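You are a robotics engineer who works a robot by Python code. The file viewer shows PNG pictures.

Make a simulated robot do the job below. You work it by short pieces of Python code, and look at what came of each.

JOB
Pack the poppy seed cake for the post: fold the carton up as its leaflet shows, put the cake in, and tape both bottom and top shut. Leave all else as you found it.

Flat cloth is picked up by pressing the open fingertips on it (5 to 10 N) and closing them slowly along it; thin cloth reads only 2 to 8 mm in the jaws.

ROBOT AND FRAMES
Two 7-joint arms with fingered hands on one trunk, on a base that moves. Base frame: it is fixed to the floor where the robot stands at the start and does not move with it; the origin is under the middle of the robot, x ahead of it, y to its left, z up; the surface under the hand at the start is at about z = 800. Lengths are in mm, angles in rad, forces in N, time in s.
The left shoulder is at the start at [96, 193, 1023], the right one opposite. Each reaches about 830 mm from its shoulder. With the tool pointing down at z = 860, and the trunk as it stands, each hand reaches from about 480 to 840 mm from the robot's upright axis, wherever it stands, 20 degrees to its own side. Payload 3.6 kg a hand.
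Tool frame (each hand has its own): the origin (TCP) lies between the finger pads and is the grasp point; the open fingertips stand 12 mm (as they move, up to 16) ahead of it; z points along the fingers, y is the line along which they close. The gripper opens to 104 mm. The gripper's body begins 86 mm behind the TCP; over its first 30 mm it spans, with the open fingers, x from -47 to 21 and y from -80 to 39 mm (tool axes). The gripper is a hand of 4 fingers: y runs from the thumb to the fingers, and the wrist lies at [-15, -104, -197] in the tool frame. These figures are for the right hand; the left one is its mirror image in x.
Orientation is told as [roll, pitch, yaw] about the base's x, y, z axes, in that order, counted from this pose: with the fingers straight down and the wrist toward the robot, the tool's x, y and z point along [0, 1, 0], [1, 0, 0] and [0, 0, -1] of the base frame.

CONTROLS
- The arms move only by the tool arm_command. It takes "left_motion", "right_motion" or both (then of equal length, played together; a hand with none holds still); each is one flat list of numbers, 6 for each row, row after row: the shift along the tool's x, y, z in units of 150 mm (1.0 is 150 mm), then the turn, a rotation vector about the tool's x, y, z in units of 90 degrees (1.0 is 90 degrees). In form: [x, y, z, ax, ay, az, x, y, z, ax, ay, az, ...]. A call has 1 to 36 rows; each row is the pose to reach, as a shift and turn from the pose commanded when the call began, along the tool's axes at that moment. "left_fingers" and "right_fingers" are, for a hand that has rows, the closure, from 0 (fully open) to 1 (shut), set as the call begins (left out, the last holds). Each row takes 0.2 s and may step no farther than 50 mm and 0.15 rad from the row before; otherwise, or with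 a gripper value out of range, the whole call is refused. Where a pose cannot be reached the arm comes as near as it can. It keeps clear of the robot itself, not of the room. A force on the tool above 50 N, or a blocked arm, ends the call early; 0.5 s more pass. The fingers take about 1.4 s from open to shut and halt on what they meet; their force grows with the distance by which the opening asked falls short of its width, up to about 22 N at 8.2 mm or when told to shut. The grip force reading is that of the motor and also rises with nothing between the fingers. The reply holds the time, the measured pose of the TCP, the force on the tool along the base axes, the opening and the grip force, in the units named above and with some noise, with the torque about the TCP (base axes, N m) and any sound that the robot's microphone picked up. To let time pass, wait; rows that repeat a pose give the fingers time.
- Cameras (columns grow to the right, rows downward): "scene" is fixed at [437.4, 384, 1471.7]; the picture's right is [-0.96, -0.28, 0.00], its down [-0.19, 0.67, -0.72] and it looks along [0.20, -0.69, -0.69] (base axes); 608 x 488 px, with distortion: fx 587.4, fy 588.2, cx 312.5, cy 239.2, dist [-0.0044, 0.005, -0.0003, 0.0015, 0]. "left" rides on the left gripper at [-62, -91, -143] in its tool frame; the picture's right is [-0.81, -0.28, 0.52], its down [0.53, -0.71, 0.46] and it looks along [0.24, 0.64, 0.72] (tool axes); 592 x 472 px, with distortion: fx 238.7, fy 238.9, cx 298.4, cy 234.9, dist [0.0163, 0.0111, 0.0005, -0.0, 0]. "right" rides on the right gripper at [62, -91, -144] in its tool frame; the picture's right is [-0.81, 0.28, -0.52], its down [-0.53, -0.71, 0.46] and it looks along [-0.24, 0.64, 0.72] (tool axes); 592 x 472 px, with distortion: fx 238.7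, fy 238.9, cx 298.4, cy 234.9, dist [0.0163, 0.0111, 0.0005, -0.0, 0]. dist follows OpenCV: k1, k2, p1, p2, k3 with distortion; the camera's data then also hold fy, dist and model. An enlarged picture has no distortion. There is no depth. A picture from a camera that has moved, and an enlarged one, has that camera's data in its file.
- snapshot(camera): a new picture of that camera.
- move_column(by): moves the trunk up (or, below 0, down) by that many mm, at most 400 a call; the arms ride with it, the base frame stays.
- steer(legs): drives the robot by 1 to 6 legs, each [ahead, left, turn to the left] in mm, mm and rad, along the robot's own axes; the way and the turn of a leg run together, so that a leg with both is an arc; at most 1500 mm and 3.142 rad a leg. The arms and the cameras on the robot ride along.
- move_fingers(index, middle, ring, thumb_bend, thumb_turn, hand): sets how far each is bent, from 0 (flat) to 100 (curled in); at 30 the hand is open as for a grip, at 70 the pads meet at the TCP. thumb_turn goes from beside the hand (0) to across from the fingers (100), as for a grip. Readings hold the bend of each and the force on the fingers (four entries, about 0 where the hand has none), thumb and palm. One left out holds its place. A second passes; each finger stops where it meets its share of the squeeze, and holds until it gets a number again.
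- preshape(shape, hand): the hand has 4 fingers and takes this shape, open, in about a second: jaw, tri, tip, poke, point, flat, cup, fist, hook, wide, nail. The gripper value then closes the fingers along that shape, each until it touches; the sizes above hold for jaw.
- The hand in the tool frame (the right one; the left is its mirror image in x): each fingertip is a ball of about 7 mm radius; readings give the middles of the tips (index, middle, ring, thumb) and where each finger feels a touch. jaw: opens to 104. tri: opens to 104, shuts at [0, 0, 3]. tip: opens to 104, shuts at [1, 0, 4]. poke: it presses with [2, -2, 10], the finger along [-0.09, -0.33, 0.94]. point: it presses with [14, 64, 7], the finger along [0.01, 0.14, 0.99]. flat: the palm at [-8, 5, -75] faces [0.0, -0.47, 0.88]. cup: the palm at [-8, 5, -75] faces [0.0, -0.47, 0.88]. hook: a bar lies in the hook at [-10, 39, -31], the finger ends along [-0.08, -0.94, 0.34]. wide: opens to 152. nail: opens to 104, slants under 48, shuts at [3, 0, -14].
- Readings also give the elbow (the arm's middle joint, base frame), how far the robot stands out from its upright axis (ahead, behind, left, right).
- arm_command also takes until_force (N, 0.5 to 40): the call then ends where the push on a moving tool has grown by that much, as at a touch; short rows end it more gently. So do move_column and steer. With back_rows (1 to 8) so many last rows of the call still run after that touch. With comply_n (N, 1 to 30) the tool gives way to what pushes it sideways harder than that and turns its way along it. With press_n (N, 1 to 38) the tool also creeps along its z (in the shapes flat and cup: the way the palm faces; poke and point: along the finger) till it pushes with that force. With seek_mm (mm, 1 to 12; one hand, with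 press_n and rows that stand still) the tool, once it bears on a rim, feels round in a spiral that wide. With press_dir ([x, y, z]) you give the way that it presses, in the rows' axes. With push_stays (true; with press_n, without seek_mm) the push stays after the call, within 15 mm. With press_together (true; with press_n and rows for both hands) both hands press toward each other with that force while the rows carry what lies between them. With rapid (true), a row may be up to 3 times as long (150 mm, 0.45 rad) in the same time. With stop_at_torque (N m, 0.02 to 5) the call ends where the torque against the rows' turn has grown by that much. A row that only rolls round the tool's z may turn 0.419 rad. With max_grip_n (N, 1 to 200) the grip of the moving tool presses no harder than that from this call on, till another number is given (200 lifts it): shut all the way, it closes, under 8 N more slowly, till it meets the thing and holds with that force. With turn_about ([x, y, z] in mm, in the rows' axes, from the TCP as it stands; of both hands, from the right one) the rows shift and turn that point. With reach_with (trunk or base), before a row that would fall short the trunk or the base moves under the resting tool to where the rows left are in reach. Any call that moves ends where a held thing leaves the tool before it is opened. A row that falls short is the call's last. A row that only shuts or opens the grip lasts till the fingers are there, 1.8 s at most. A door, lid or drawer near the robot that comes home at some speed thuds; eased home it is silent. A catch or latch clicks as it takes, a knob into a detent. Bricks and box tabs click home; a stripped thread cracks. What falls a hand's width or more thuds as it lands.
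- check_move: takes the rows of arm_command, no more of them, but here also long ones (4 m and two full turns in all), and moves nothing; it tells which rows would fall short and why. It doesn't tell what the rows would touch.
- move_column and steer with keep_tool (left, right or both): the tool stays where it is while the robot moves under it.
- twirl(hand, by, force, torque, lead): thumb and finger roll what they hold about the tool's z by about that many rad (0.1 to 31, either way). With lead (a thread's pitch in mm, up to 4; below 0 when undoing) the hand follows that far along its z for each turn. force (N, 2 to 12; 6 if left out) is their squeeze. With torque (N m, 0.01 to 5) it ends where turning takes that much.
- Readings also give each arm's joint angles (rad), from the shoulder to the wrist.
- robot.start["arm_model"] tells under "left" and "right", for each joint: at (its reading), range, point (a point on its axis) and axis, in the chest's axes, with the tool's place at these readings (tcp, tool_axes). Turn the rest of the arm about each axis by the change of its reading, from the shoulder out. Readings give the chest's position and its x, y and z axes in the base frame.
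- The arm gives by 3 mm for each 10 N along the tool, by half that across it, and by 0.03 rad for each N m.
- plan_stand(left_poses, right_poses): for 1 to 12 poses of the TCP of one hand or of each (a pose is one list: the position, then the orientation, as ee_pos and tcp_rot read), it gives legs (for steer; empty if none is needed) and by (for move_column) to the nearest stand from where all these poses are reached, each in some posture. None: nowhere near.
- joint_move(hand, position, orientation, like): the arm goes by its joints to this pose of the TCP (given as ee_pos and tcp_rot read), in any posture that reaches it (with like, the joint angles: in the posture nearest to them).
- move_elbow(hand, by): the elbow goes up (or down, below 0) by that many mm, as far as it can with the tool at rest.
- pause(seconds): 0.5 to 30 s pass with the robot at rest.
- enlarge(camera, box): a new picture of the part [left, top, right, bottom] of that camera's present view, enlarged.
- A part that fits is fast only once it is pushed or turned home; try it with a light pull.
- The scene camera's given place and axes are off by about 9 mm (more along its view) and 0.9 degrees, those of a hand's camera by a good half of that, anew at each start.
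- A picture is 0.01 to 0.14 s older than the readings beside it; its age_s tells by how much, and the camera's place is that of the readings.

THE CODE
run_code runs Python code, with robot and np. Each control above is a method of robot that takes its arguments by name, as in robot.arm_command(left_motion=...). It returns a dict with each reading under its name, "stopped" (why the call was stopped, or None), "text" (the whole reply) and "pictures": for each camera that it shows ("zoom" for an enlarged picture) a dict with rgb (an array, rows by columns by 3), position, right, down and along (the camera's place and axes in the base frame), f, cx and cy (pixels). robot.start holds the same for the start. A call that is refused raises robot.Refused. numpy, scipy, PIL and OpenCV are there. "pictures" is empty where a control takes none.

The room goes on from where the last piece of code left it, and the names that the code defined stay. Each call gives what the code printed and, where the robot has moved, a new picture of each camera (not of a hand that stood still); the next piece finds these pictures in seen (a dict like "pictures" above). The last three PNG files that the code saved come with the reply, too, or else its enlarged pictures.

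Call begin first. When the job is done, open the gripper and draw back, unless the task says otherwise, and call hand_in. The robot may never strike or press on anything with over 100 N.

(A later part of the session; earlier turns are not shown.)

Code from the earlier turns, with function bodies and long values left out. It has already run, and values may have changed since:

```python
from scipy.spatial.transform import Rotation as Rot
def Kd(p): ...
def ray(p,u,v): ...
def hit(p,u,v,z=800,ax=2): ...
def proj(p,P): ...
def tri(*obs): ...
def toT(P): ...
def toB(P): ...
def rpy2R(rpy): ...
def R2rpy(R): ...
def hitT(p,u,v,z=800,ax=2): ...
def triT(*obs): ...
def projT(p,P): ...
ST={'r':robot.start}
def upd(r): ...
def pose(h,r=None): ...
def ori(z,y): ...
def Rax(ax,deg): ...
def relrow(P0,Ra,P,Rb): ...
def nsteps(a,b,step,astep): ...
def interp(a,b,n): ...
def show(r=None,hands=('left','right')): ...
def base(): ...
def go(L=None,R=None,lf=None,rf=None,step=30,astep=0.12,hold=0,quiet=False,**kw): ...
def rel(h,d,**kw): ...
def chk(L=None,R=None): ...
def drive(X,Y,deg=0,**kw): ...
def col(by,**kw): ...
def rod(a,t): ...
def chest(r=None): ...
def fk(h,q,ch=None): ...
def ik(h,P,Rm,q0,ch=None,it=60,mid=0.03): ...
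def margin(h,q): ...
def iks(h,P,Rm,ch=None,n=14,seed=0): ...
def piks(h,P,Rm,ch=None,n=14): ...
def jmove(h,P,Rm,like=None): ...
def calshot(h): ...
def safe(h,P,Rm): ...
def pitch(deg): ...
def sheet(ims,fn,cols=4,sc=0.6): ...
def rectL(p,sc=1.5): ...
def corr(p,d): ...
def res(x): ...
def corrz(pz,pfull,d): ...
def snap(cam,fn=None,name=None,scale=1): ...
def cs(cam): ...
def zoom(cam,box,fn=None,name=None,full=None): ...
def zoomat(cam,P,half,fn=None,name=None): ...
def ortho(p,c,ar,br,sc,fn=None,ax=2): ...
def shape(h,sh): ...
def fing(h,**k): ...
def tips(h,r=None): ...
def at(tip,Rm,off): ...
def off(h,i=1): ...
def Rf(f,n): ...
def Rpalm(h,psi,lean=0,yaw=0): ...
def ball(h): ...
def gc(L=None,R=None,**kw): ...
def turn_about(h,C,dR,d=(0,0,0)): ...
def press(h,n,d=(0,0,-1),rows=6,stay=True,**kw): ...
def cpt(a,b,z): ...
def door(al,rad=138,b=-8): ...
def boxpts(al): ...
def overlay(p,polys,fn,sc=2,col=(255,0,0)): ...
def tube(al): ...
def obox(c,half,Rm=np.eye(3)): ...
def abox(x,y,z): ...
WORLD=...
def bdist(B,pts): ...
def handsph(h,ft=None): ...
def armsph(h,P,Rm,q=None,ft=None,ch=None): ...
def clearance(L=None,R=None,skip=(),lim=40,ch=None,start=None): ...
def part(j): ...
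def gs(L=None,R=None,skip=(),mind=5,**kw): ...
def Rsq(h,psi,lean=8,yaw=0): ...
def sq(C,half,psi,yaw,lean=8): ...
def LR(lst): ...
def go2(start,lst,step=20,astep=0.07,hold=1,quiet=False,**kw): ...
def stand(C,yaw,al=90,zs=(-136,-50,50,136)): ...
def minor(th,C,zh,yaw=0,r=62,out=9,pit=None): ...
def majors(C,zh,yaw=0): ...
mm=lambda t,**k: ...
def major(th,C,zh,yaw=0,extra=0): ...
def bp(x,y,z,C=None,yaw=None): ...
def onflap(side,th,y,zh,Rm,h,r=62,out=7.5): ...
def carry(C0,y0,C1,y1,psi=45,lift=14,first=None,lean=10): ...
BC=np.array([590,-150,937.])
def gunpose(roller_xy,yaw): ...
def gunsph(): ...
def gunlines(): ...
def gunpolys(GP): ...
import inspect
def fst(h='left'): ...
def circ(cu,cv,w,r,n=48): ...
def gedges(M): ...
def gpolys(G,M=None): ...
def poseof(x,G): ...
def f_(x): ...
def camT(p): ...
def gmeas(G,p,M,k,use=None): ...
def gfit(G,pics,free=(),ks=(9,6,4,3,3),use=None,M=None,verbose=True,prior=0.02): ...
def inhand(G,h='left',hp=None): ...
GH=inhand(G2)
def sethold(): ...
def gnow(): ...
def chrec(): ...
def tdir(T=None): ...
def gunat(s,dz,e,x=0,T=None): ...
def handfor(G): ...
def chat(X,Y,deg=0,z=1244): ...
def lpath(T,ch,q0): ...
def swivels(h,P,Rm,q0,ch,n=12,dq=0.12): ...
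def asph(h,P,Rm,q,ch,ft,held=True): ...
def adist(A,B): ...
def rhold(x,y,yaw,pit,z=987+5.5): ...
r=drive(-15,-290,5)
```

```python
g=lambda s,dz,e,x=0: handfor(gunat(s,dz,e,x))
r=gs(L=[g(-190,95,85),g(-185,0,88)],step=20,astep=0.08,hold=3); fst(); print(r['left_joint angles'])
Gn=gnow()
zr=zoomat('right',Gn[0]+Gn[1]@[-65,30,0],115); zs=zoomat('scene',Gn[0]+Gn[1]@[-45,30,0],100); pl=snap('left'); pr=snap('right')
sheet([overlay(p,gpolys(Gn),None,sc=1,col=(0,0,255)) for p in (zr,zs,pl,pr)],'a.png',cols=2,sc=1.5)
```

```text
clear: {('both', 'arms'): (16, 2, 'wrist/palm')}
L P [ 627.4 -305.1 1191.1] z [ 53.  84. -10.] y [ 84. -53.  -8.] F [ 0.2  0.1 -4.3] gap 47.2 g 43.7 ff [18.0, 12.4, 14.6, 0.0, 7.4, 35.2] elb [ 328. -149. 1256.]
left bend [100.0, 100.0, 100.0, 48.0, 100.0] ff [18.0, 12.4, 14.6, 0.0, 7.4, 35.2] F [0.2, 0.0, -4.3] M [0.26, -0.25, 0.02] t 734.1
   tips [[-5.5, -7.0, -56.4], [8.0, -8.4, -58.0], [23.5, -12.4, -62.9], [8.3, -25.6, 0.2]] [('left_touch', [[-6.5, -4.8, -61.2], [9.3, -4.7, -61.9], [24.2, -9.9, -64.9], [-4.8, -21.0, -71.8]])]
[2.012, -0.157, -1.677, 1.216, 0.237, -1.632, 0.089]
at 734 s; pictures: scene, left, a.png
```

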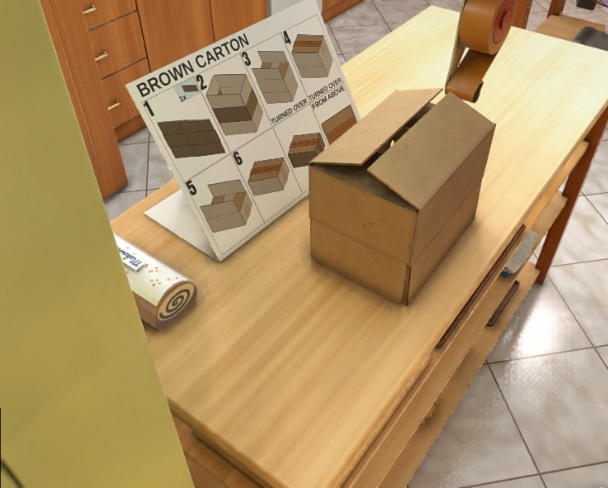

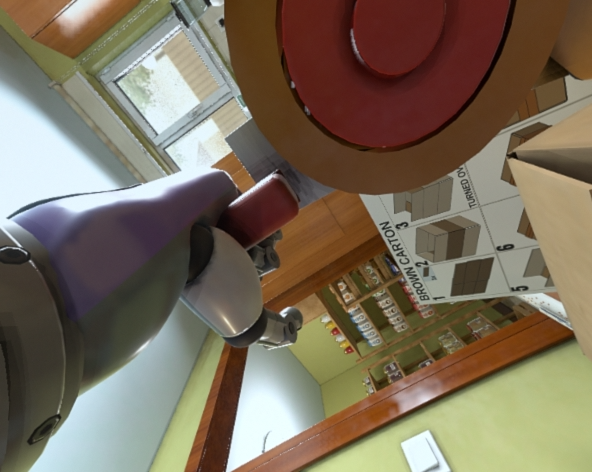

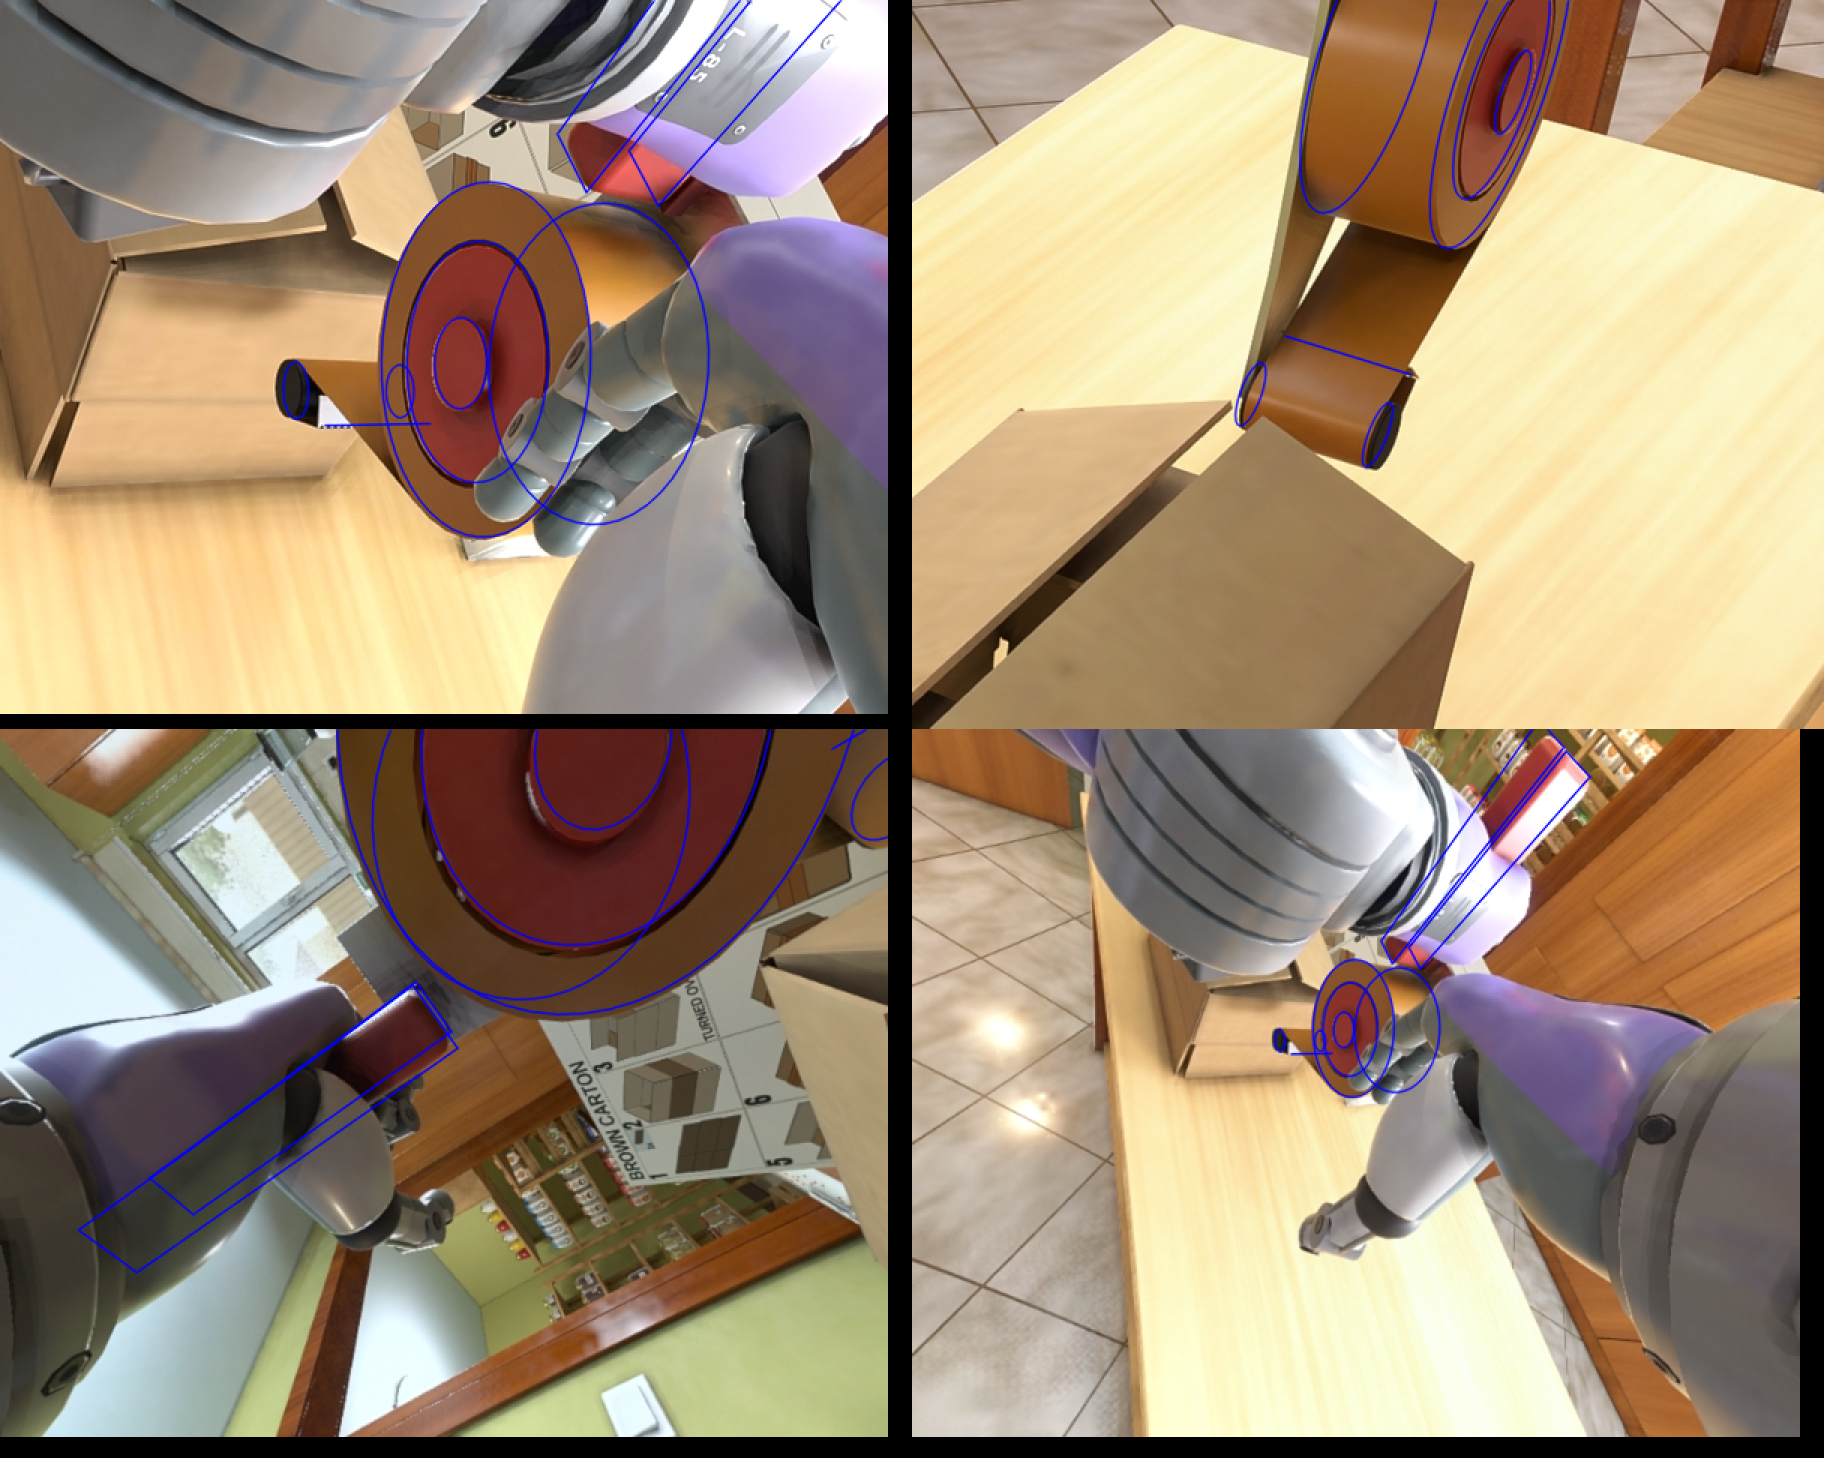

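```python
G3,_=gfit(Gn,[zr,zs,pl],ks=(7,5,3,3))
GHn=inhand(G3); np.set_printoptions(precision=3,suppress=True); print(G3,GHn, np.degrees(Rot.from_matrix(GH[1].T@GHn[1]).as_rotvec()), GH[1].T@(GHn[0]-GH[0])); np.set_printoptions(precision=1,suppress=True)
ps=snap('scene'); zb=zoomat('scene',np.array([590,-150,930.]),170); zb2=zoomat('right',np.array([590,-270,930.]),130)
sheet([overlay(p,gpolys(G3)+stand(BC,0),None,sc=1,col=(0,0,255)) for p in (zr,zs,zb,zb2)],'a.png',cols=2,sc=1.5)
```

```text
n [136, 114, 23] med 0.26 {}
(array([ 585.48 , -335.67 ,  988.064]), array([[-0.021,  0.001, -1.   ],
       [-0.023, -1.   , -0.   ],
       [-1.   ,  0.023,  0.021]])) (array([-207.638,   -2.714,  -28.07 ]), array([[-0.995, -0.017, -0.099],
       [ 0.074,  0.533, -0.843],
       [ 0.067, -0.846, -0.529]])) [ 0.02  -1.175 -0.667] [-0.589 -0.258  3.638]
at 734 s; pictures: a.png
```

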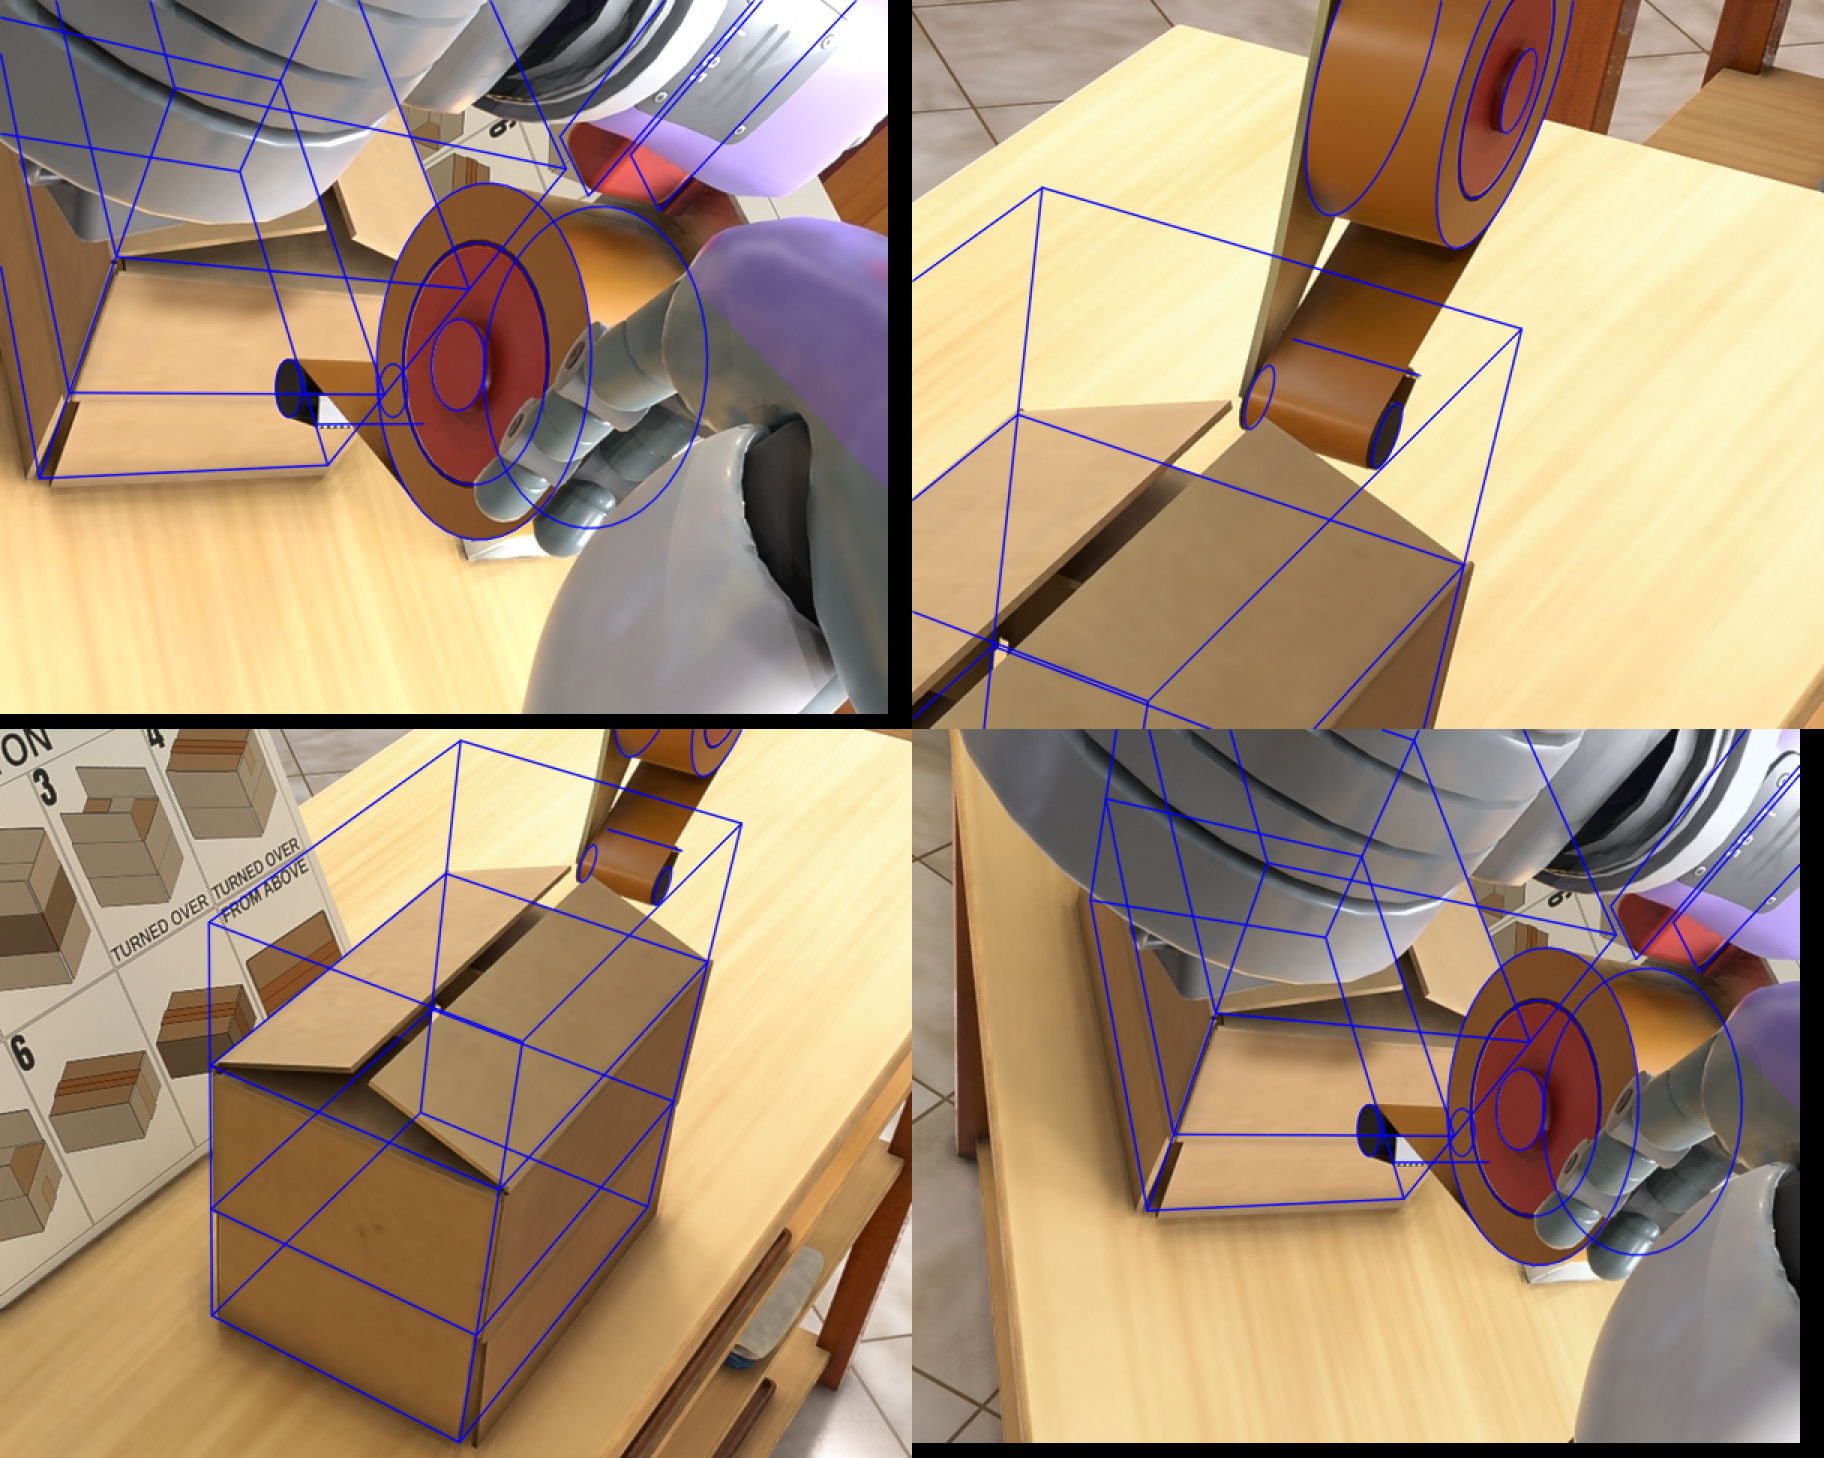

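```python
GH=GHn; sethold()
r=gs(L=[g(-185,105,85),g(170,115,60)],step=25,astep=0.08,hold=1); print(r['left_joint angles'])
shape('right','flat'); print(ST['r']['right_fingertips'])
H1=rhold(615,-110,8,4,z=1050)
mid=rhold(560,-330,20,20,z=1060)
clearance(R=[mid,H1])
chk(R=[mid,H1])
```

```text
clear: {('both', 'arms'): (19, 1, 'held/finger')}
L P [ 627.7  142.7 1266.4] z [ 53.  70. -48.] y [ 84. -50.  21.] F [ 0.2  0.2 -4. ] gap 47.2 g 44.0 ff [17.8, 12.6, 14.6, 0.0, 6.6, 36.3] elb [ 188.  168. 1249.]
[1.948, 1.012, -1.203, 1.595, 0.649, -0.986, -0.192]
[[11.0, 94.1, -22.9], [-10.8, 104.5, -17.2], [-32.0, 95.2, -20.9], [47.2, 53.1, -45.2]]
clear: {('right', 'carton'): (23, 2, 'finger')}
every row is in reach
right fingertips at the last pose, as now bent (base frame): [[531.0, -294.0, 1048.0], [538.0, -318.0, 1046.0], [524.0, -336.0, 1046.0], [494.0, -249.0, 1051.0]]
at 740 s; pictures: scene, right, left
```

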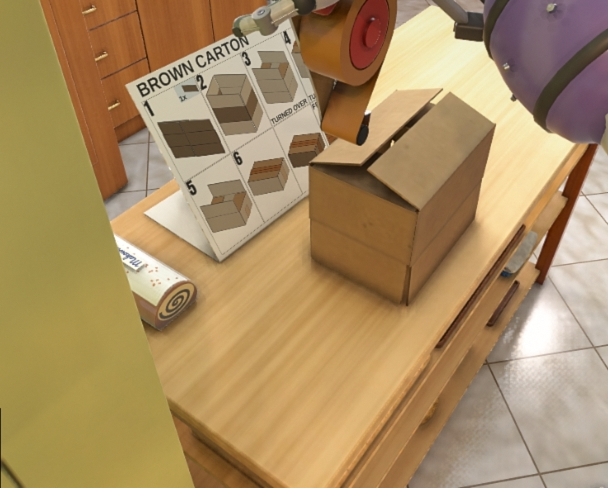

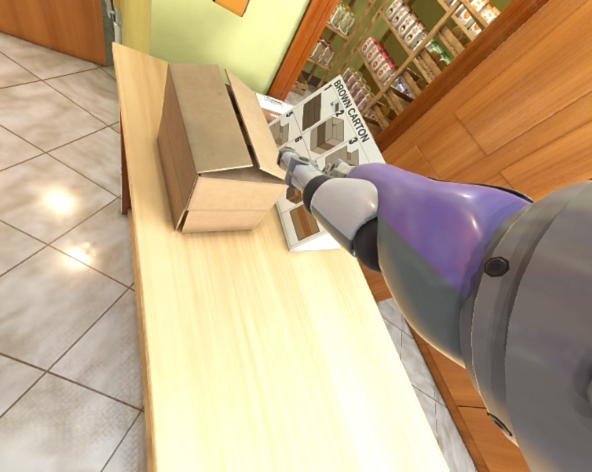

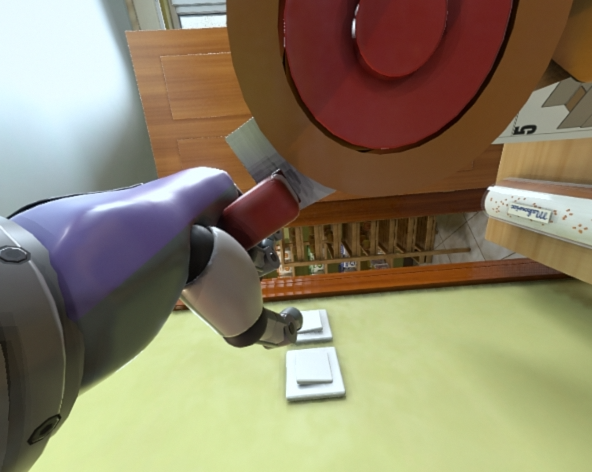

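```python
r=gc(R=[mid,H1],step=25,astep=0.1,hold=2); print(r['right_joint angles']); print(tips('right'))
```

```text
R P [ 528.4 -115.   989.2] z [ 41.   6. -91.] y [90. 13. 41.] F [ 0.2 -1.3  0.1] gap 0.0 g 0.1 ff [0.0, 0.0, 0.0, 0.1, 0.0, 0.0] elb [ 288. -422. 1041.]
[1.227, -0.033, -1.138, 1.609, -0.185, -1.501, 1.105]
[[ 603.1  -93.3 1051.9]
 [ 617.8 -113.1 1049.8]
 [ 612.3 -136.1 1051.3]
 [ 553.9  -70.3 1055.4]]
at 745 s; pictures: scene, right
```

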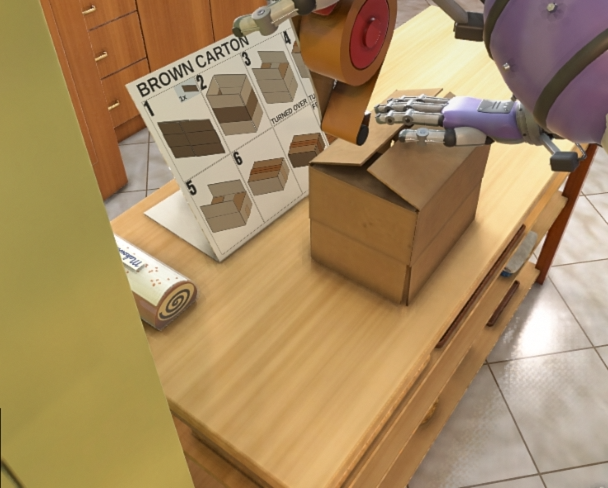

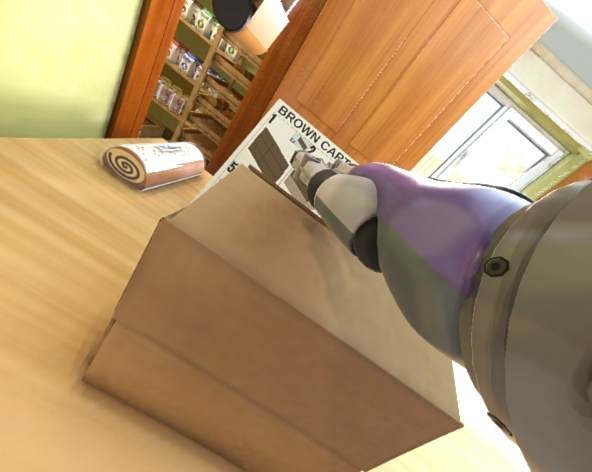

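```python
r=go(R=rhold(615,-110,8,4,z=1025),step=10,hold=0,quiet=True)
r=go(R=rhold(615,-110,8,4,z=989),step=4,hold=2,until_force=10); fst('right'); print(r['stopped']); print(tips('right'))
zb=zoomat('scene',np.array([590,-130,960.]),150)
overlay(zb,stand(BC,0,zs=(-136,-50,50)),'a.png',sc=2,col=(0,0,255));
```

```text
R P [ 526.4 -111.2  931.6] z [ 42.   6. -91.] y [90. 12. 42.] F [0.4 1.8 6.1] gap 0.0 g 0.1 ff [2.7, 1.2, 0.7, 0.0, 1.6, 0.1] elb [ 280. -429. 1032.]
  off target right 4.5 mm 1.1 deg
right bend [0.0, 0.0, 0.0, 70.0, 0.0] ff [2.7, 1.2, 0.7, 0.0, 1.6, 0.1] F [1.0, 1.5, 6.1] M [-0.04, -0.35, 0.0] t 748.9
   tips [[12.0, 96.1, -24.5], [-10.3, 106.5, -19.8], [-31.8, 97.8, -23.7], [39.6, 57.1, -47.5]] [('left_touch', [[-5.6, -5.4, -60.3], [9.0, -5.8, -61.9], [24.0, -9.3, -64.5], [-5.1, -21.0, -70.9]]), ('right_touch', [[12.3, 94.2, -20.0], [-10.4, 104.0, -15.3], [-31.8, 94.9, -19.0], [39.9, 54.3, -40.8]])]
None
[[ 600.9  -89.4  994.5]
 [ 615.2 -109.9  994.5]
 [ 608.6 -132.5  994.2]
 [ 552.5  -68.1  999. ]]
at 749 s; pictures: scene, right, a.png
```

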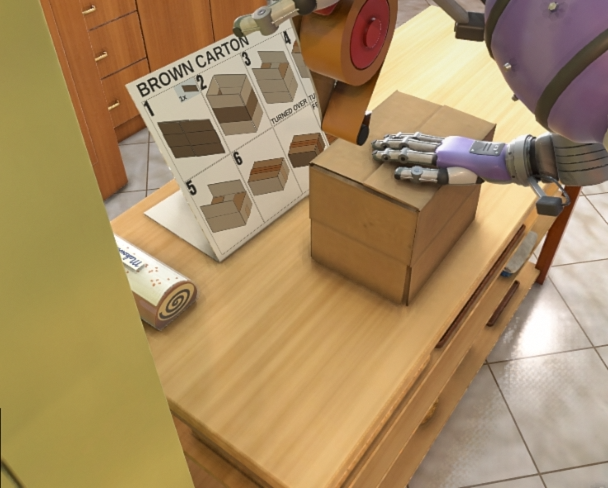

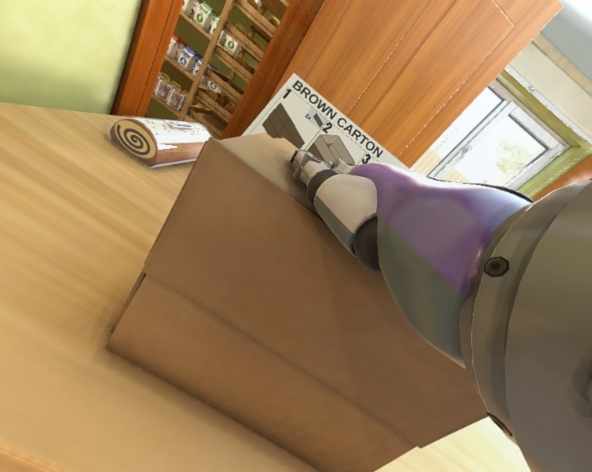

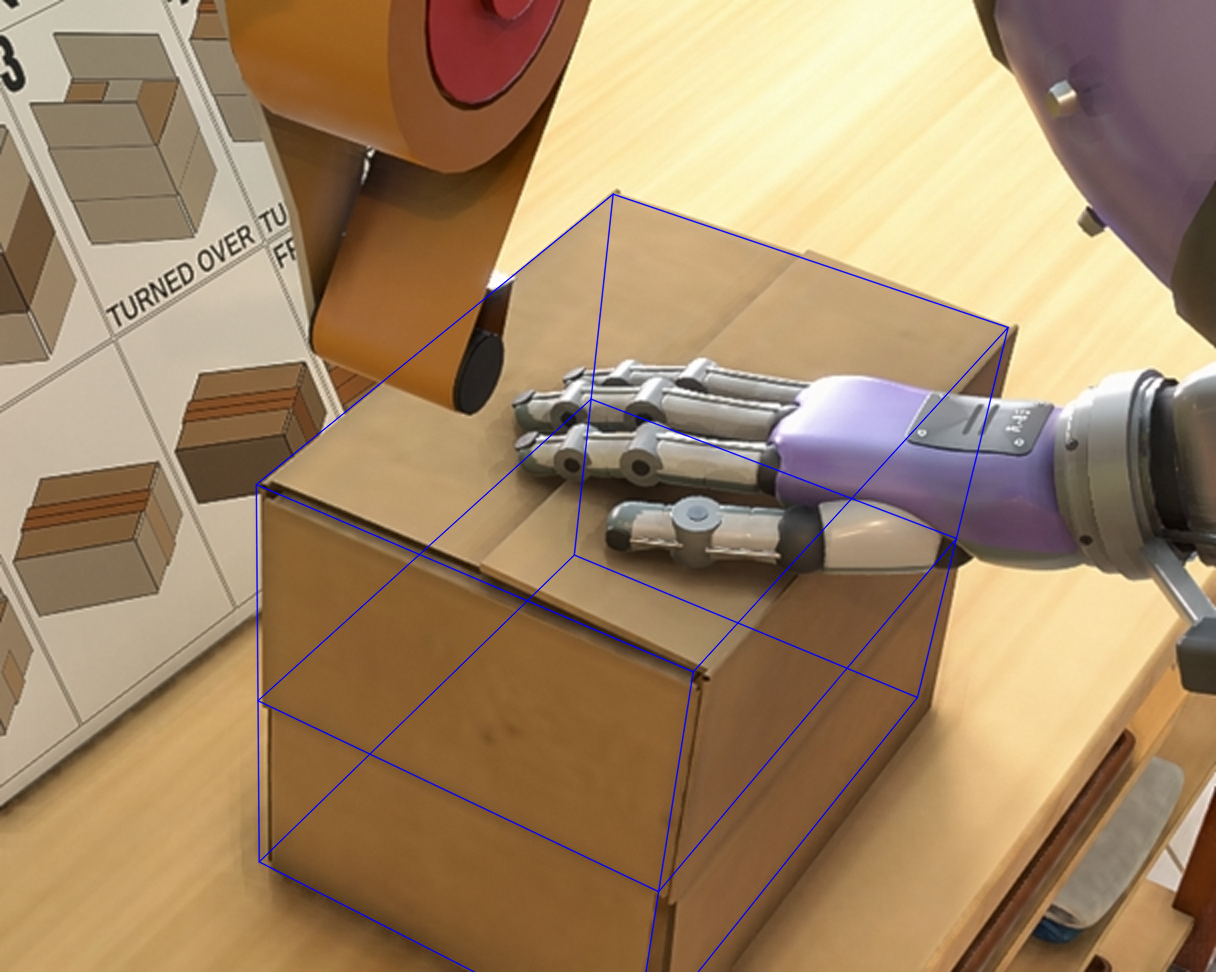

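```python
r=rel('right',[0,0,-6],step=2,hold=3); fst('right'); print(tips('right'))
WORLD['carton']=obox(np.array([589,-150,894.]),np.array([87,125,94.]))
pth=[g(60,120,75),g(-170,110,88),g(-170,0,90),g(-160,-55,90)]
clearance(L=pth,skip=('carton',),lim=100)
chk(L=pth)
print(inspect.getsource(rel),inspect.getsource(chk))
```

```text
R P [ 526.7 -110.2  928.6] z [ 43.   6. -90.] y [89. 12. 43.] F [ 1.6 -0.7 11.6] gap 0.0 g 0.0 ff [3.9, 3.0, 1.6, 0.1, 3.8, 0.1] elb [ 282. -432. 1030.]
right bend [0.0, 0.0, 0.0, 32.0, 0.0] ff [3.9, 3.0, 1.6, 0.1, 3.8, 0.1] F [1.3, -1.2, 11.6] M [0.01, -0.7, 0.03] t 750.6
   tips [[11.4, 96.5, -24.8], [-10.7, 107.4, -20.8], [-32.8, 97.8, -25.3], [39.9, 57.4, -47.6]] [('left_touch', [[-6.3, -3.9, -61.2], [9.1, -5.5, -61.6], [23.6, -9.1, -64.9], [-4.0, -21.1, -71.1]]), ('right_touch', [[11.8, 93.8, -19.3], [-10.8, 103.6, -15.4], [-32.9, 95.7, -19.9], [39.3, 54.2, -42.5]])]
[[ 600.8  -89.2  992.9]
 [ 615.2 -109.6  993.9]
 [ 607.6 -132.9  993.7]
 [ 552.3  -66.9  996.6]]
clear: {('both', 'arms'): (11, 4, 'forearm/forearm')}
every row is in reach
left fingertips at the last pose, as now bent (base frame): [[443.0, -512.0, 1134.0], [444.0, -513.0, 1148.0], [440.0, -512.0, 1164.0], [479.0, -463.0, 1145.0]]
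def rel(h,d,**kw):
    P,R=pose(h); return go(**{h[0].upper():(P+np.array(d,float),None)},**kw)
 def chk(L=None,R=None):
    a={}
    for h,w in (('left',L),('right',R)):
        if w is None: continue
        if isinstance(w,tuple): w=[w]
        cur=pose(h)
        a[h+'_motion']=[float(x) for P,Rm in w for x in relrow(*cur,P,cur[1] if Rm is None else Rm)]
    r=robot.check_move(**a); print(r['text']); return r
at 751 s; pictures: scene
```

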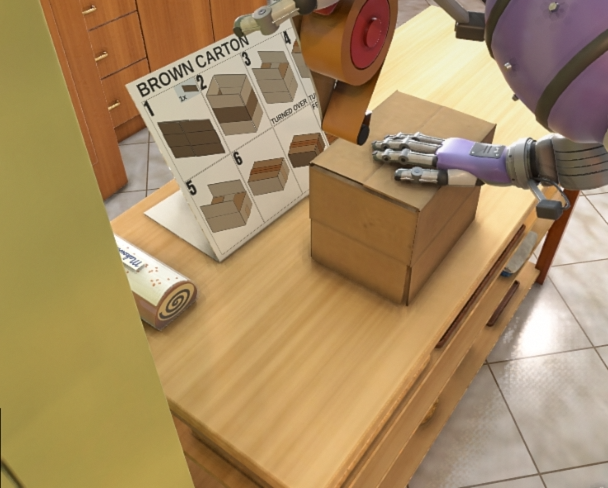

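```python
r=gc(L=[g(60,120,75),g(-170,110,88),g(-170,50,90)],step=25,astep=0.08,hold=1); print(r['left_joint angles'])
def armgap():
    r=ST['r'];A=asph('left',*pose('left'),np.array(r['left_joint angles']),None,None);B=asph('right',*pose('right'),np.array(r['right_joint angles']),None,None);return adist(A,B)
print(armgap()); show(r,('right',))
```

```text
L P [ 631.6 -293.6 1239.6] z [53. 85. -7.] y [ 85. -53.  -8.] F [-0.   0.1 -4. ] gap 47.4 g 43.0 ff [17.1, 12.5, 14.7, 0.0, 6.0, 36.6] elb [ 328. -142. 1265.]
  off target left 4.5 mm 0.3 deg
[2.019, -0.127, -1.562, 1.222, 0.175, -1.637, -0.044]
(np.float64(82.10621412972546), 'elbow/wrist')
R P [ 526.2 -110.   929.1] z [ 43.   6. -90.] y [89. 12. 44.] F [ 0.6 -1.3 11.9] gap 0.0 g 0.1 ff [3.4, 2.3, 3.1, 0.1, 3.3, 0.1] elb [ 281. -429. 1034.]
at 755 s; pictures: scene, left
```

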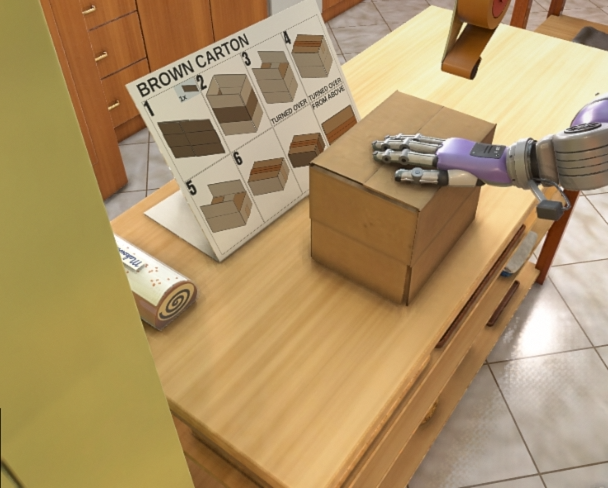

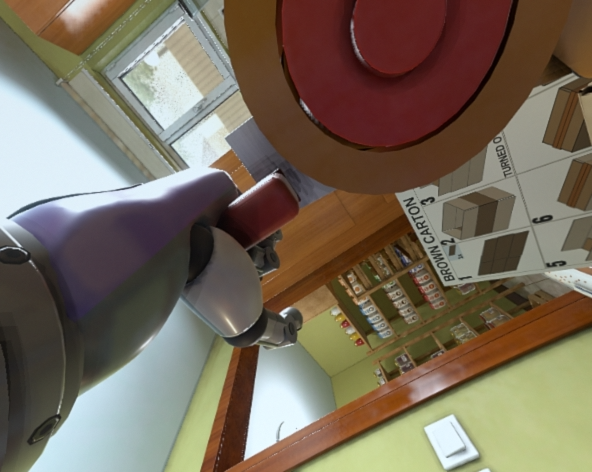

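```python
r=upd(robot.move_elbow(hand='left',by=60)); print(r['left_joint angles'],toT(r['left_elbow']),r['stopped'],armgap())
r=gc(L=[g(-168,0,90)],step=12,hold=1); print(armgap())
if armgap()[0]>45:
    r=gc(L=[g(-163,-50,90)],step=10,hold=2); print(armgap())
print(r['left_joint angles'],gnow()[0]); show(r,('right',))
pl=snap('left','a.png',scale=2); pr=snap('right','b.png',scale=2)
```

```text
[2.246, -0.155, -1.855, 1.225, 0.503, -1.56, 0.175] [ 318.  -148.7 1322.4] None (np.float64(112.8603344784741), 'forearm/forearm')
L P [ 626.3 -290.1 1189.7] z [53. 85. -7.] y [ 84. -53.  -7.] F [ 0.4 -0.3 -4.7] gap 47.4 g 42.8 ff [16.7, 12.2, 14.3, 0.0, 6.2, 36.0] elb [ 326. -138. 1275.]
(np.float64(67.14960915934918), 'forearm/forearm')
L P [ 626.6 -288.4 1142.3] z [53. 84. -7.] y [ 84. -54.  -7.] F [ 0.2  1.1 -4.5] gap 47.4 g 42.6 ff [16.5, 12.1, 14.3, 0.0, 6.2, 35.9] elb [ 332. -132. 1218.]
(np.float64(19.236219417582078), 'forearm/forearm')
[1.894, -0.105, -1.714, 1.265, 0.108, -1.635, 0.136] [ 588.5 -314.7  937.9]
R P [ 525.8 -110.1  929.3] z [ 43.   6. -90.] y [89. 12. 44.] F [ 0.4 -0.8 12.4] gap 96.1 g 0.1 ff [3.2, 3.8, 2.2, 0.1, 3.0, 0.0] elb [ 283. -426. 1032.]
at 760 s; pictures: scene, right, left, a.png, b.png
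```

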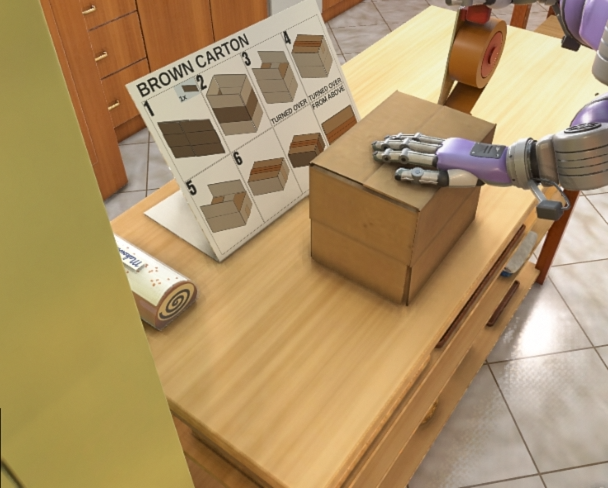

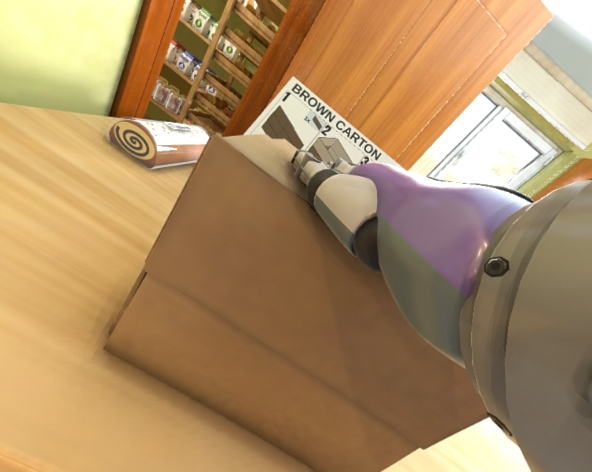

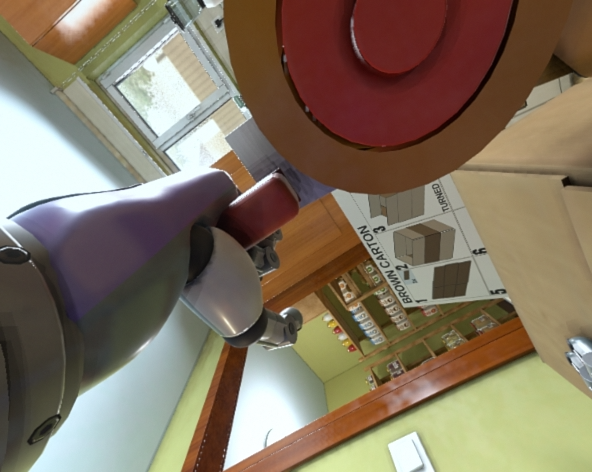

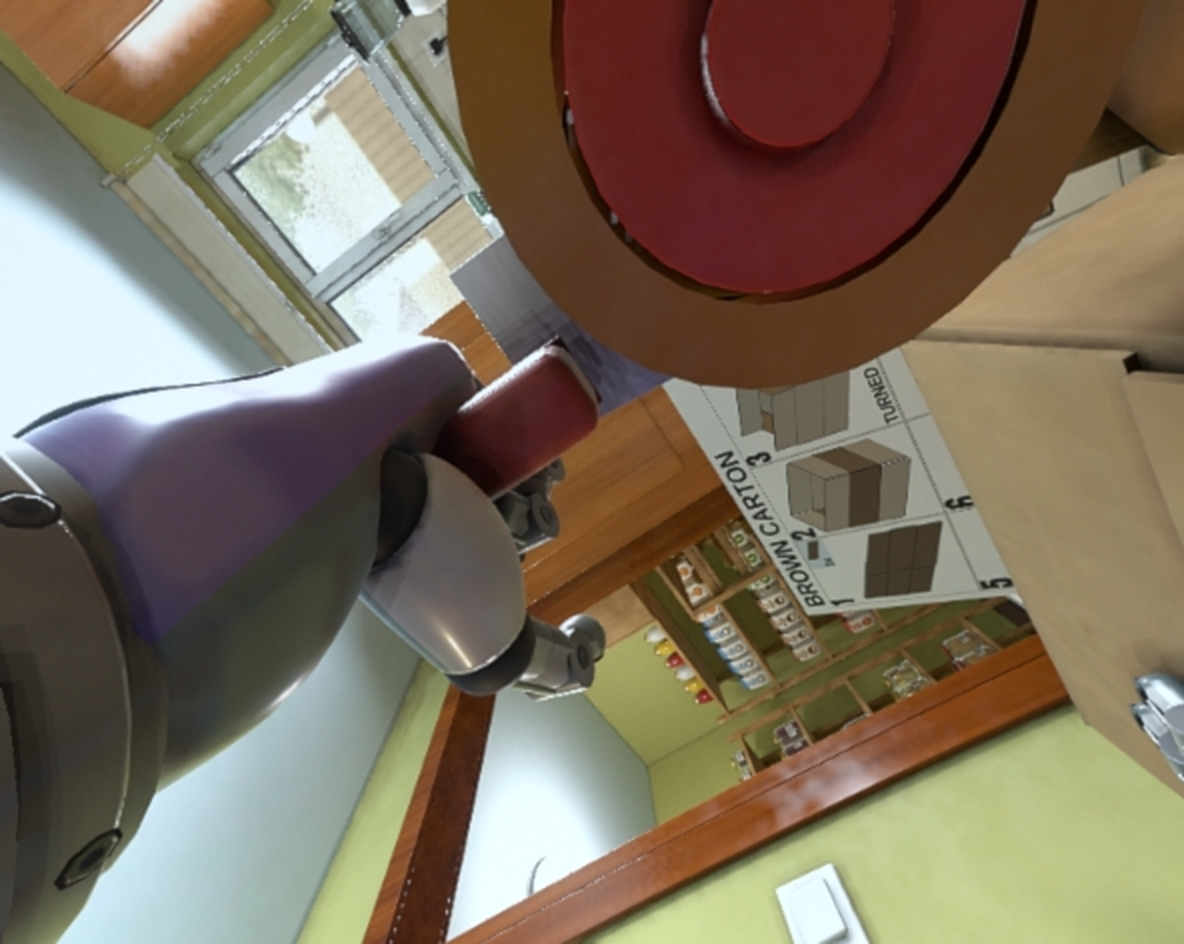

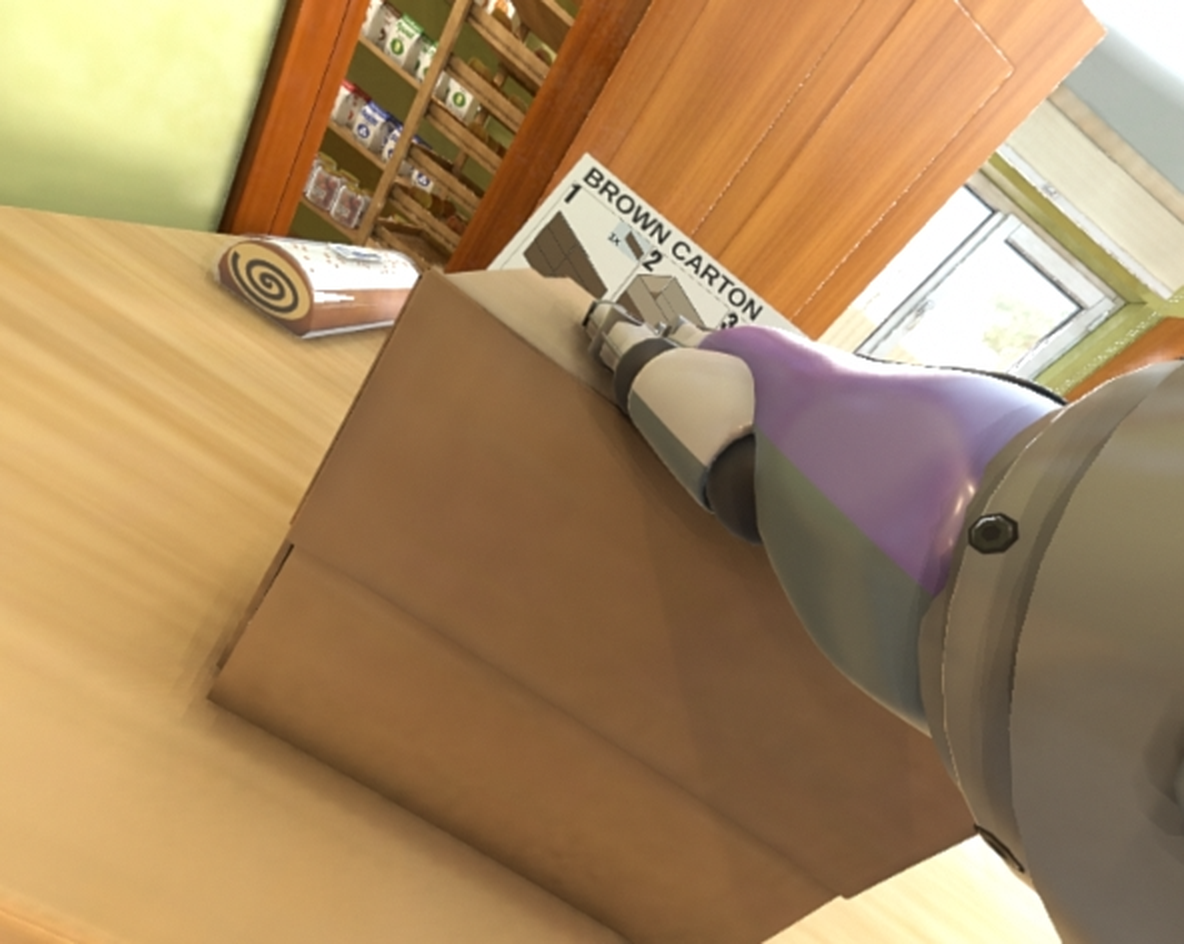

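```python
r=upd(robot.move_elbow(hand='left',by=35)); print(r['left_joint angles'],toT(r['left_elbow']),r['stopped'],armgap())
zl=zoomat('left',np.array([590,-275,985.]),45,'a.png'); zs1=zoomat('scene',np.array([590,-275,987.]),60,'b.png'); zs2=zoomat('scene',np.array([590,-25,987.]),60,'c.png')
print(gnow()[0])
```

```text
[2.018, -0.138, -1.89, 1.26, 0.297, -1.604, 0.276] [ 328.4 -140.5 1252.9] None (np.float64(33.583870280353665), 'forearm/forearm')
[ 588.7 -314.6  937.9]
at 761 s; pictures: scene, a.png, b.png, c.png
```

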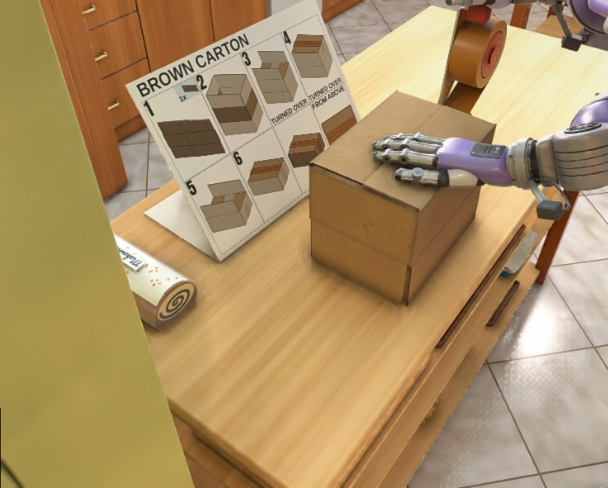

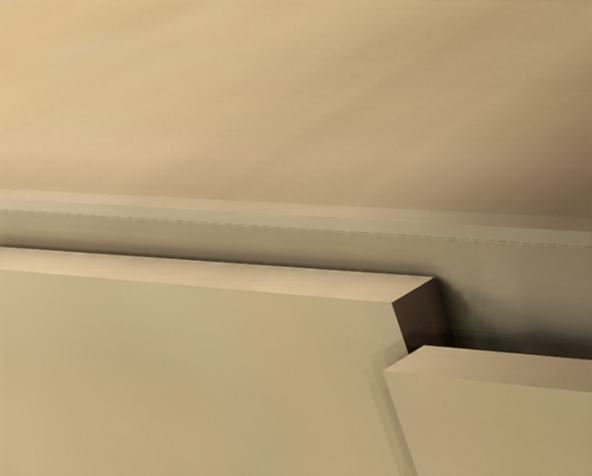

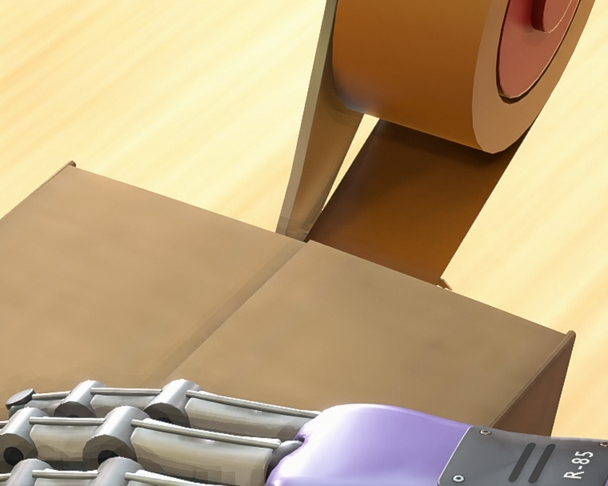

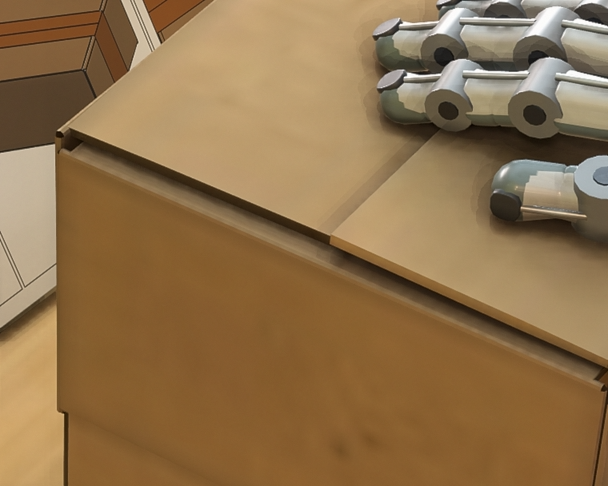

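```python
A,_e=triT((zl,385,371),(zs1,310,240)); print('near tip right',A,_e)
print('far tip right',hitT(zl,392,302,A[2]-2))
print('near tip left',hitT(zs2,331,234,A[2]))
print('right wall top edge',hitT(zl,300,200,981),hitT(zl,590,216,981),hitT(zl,0,188,981))
print('corners R',hitT(zs1,73,162,987),hitT(zs1,572,332,987),'L',hitT(zs2,60,131,987),hitT(zs2,605,372,987))
print('left wall top',hitT(zs2,75,158,981),hitT(zs2,595,392,981))
```

```text
near tip right [ 587.  -269.9  992.9] [0.5, 0.5]
far tip right [ 587.9 -274.4  990.9]
near tip left [583.6 -25.9 992.9]
right wall top edge [ 604.1 -275.6  981. ] [ 583.6 -275.3  981. ] [ 634.4 -275.6  981. ]
corners R [ 675.3 -277.8  987. ] [ 501.6 -276.7  987. ] L [673.2 -27.8 987. ] [501.1 -25.1 987. ]
left wall top [667.3 -26.7 981. ] [502.2 -23.4 981. ]
at 761 s; pictures: none, as the robot has not moved
```

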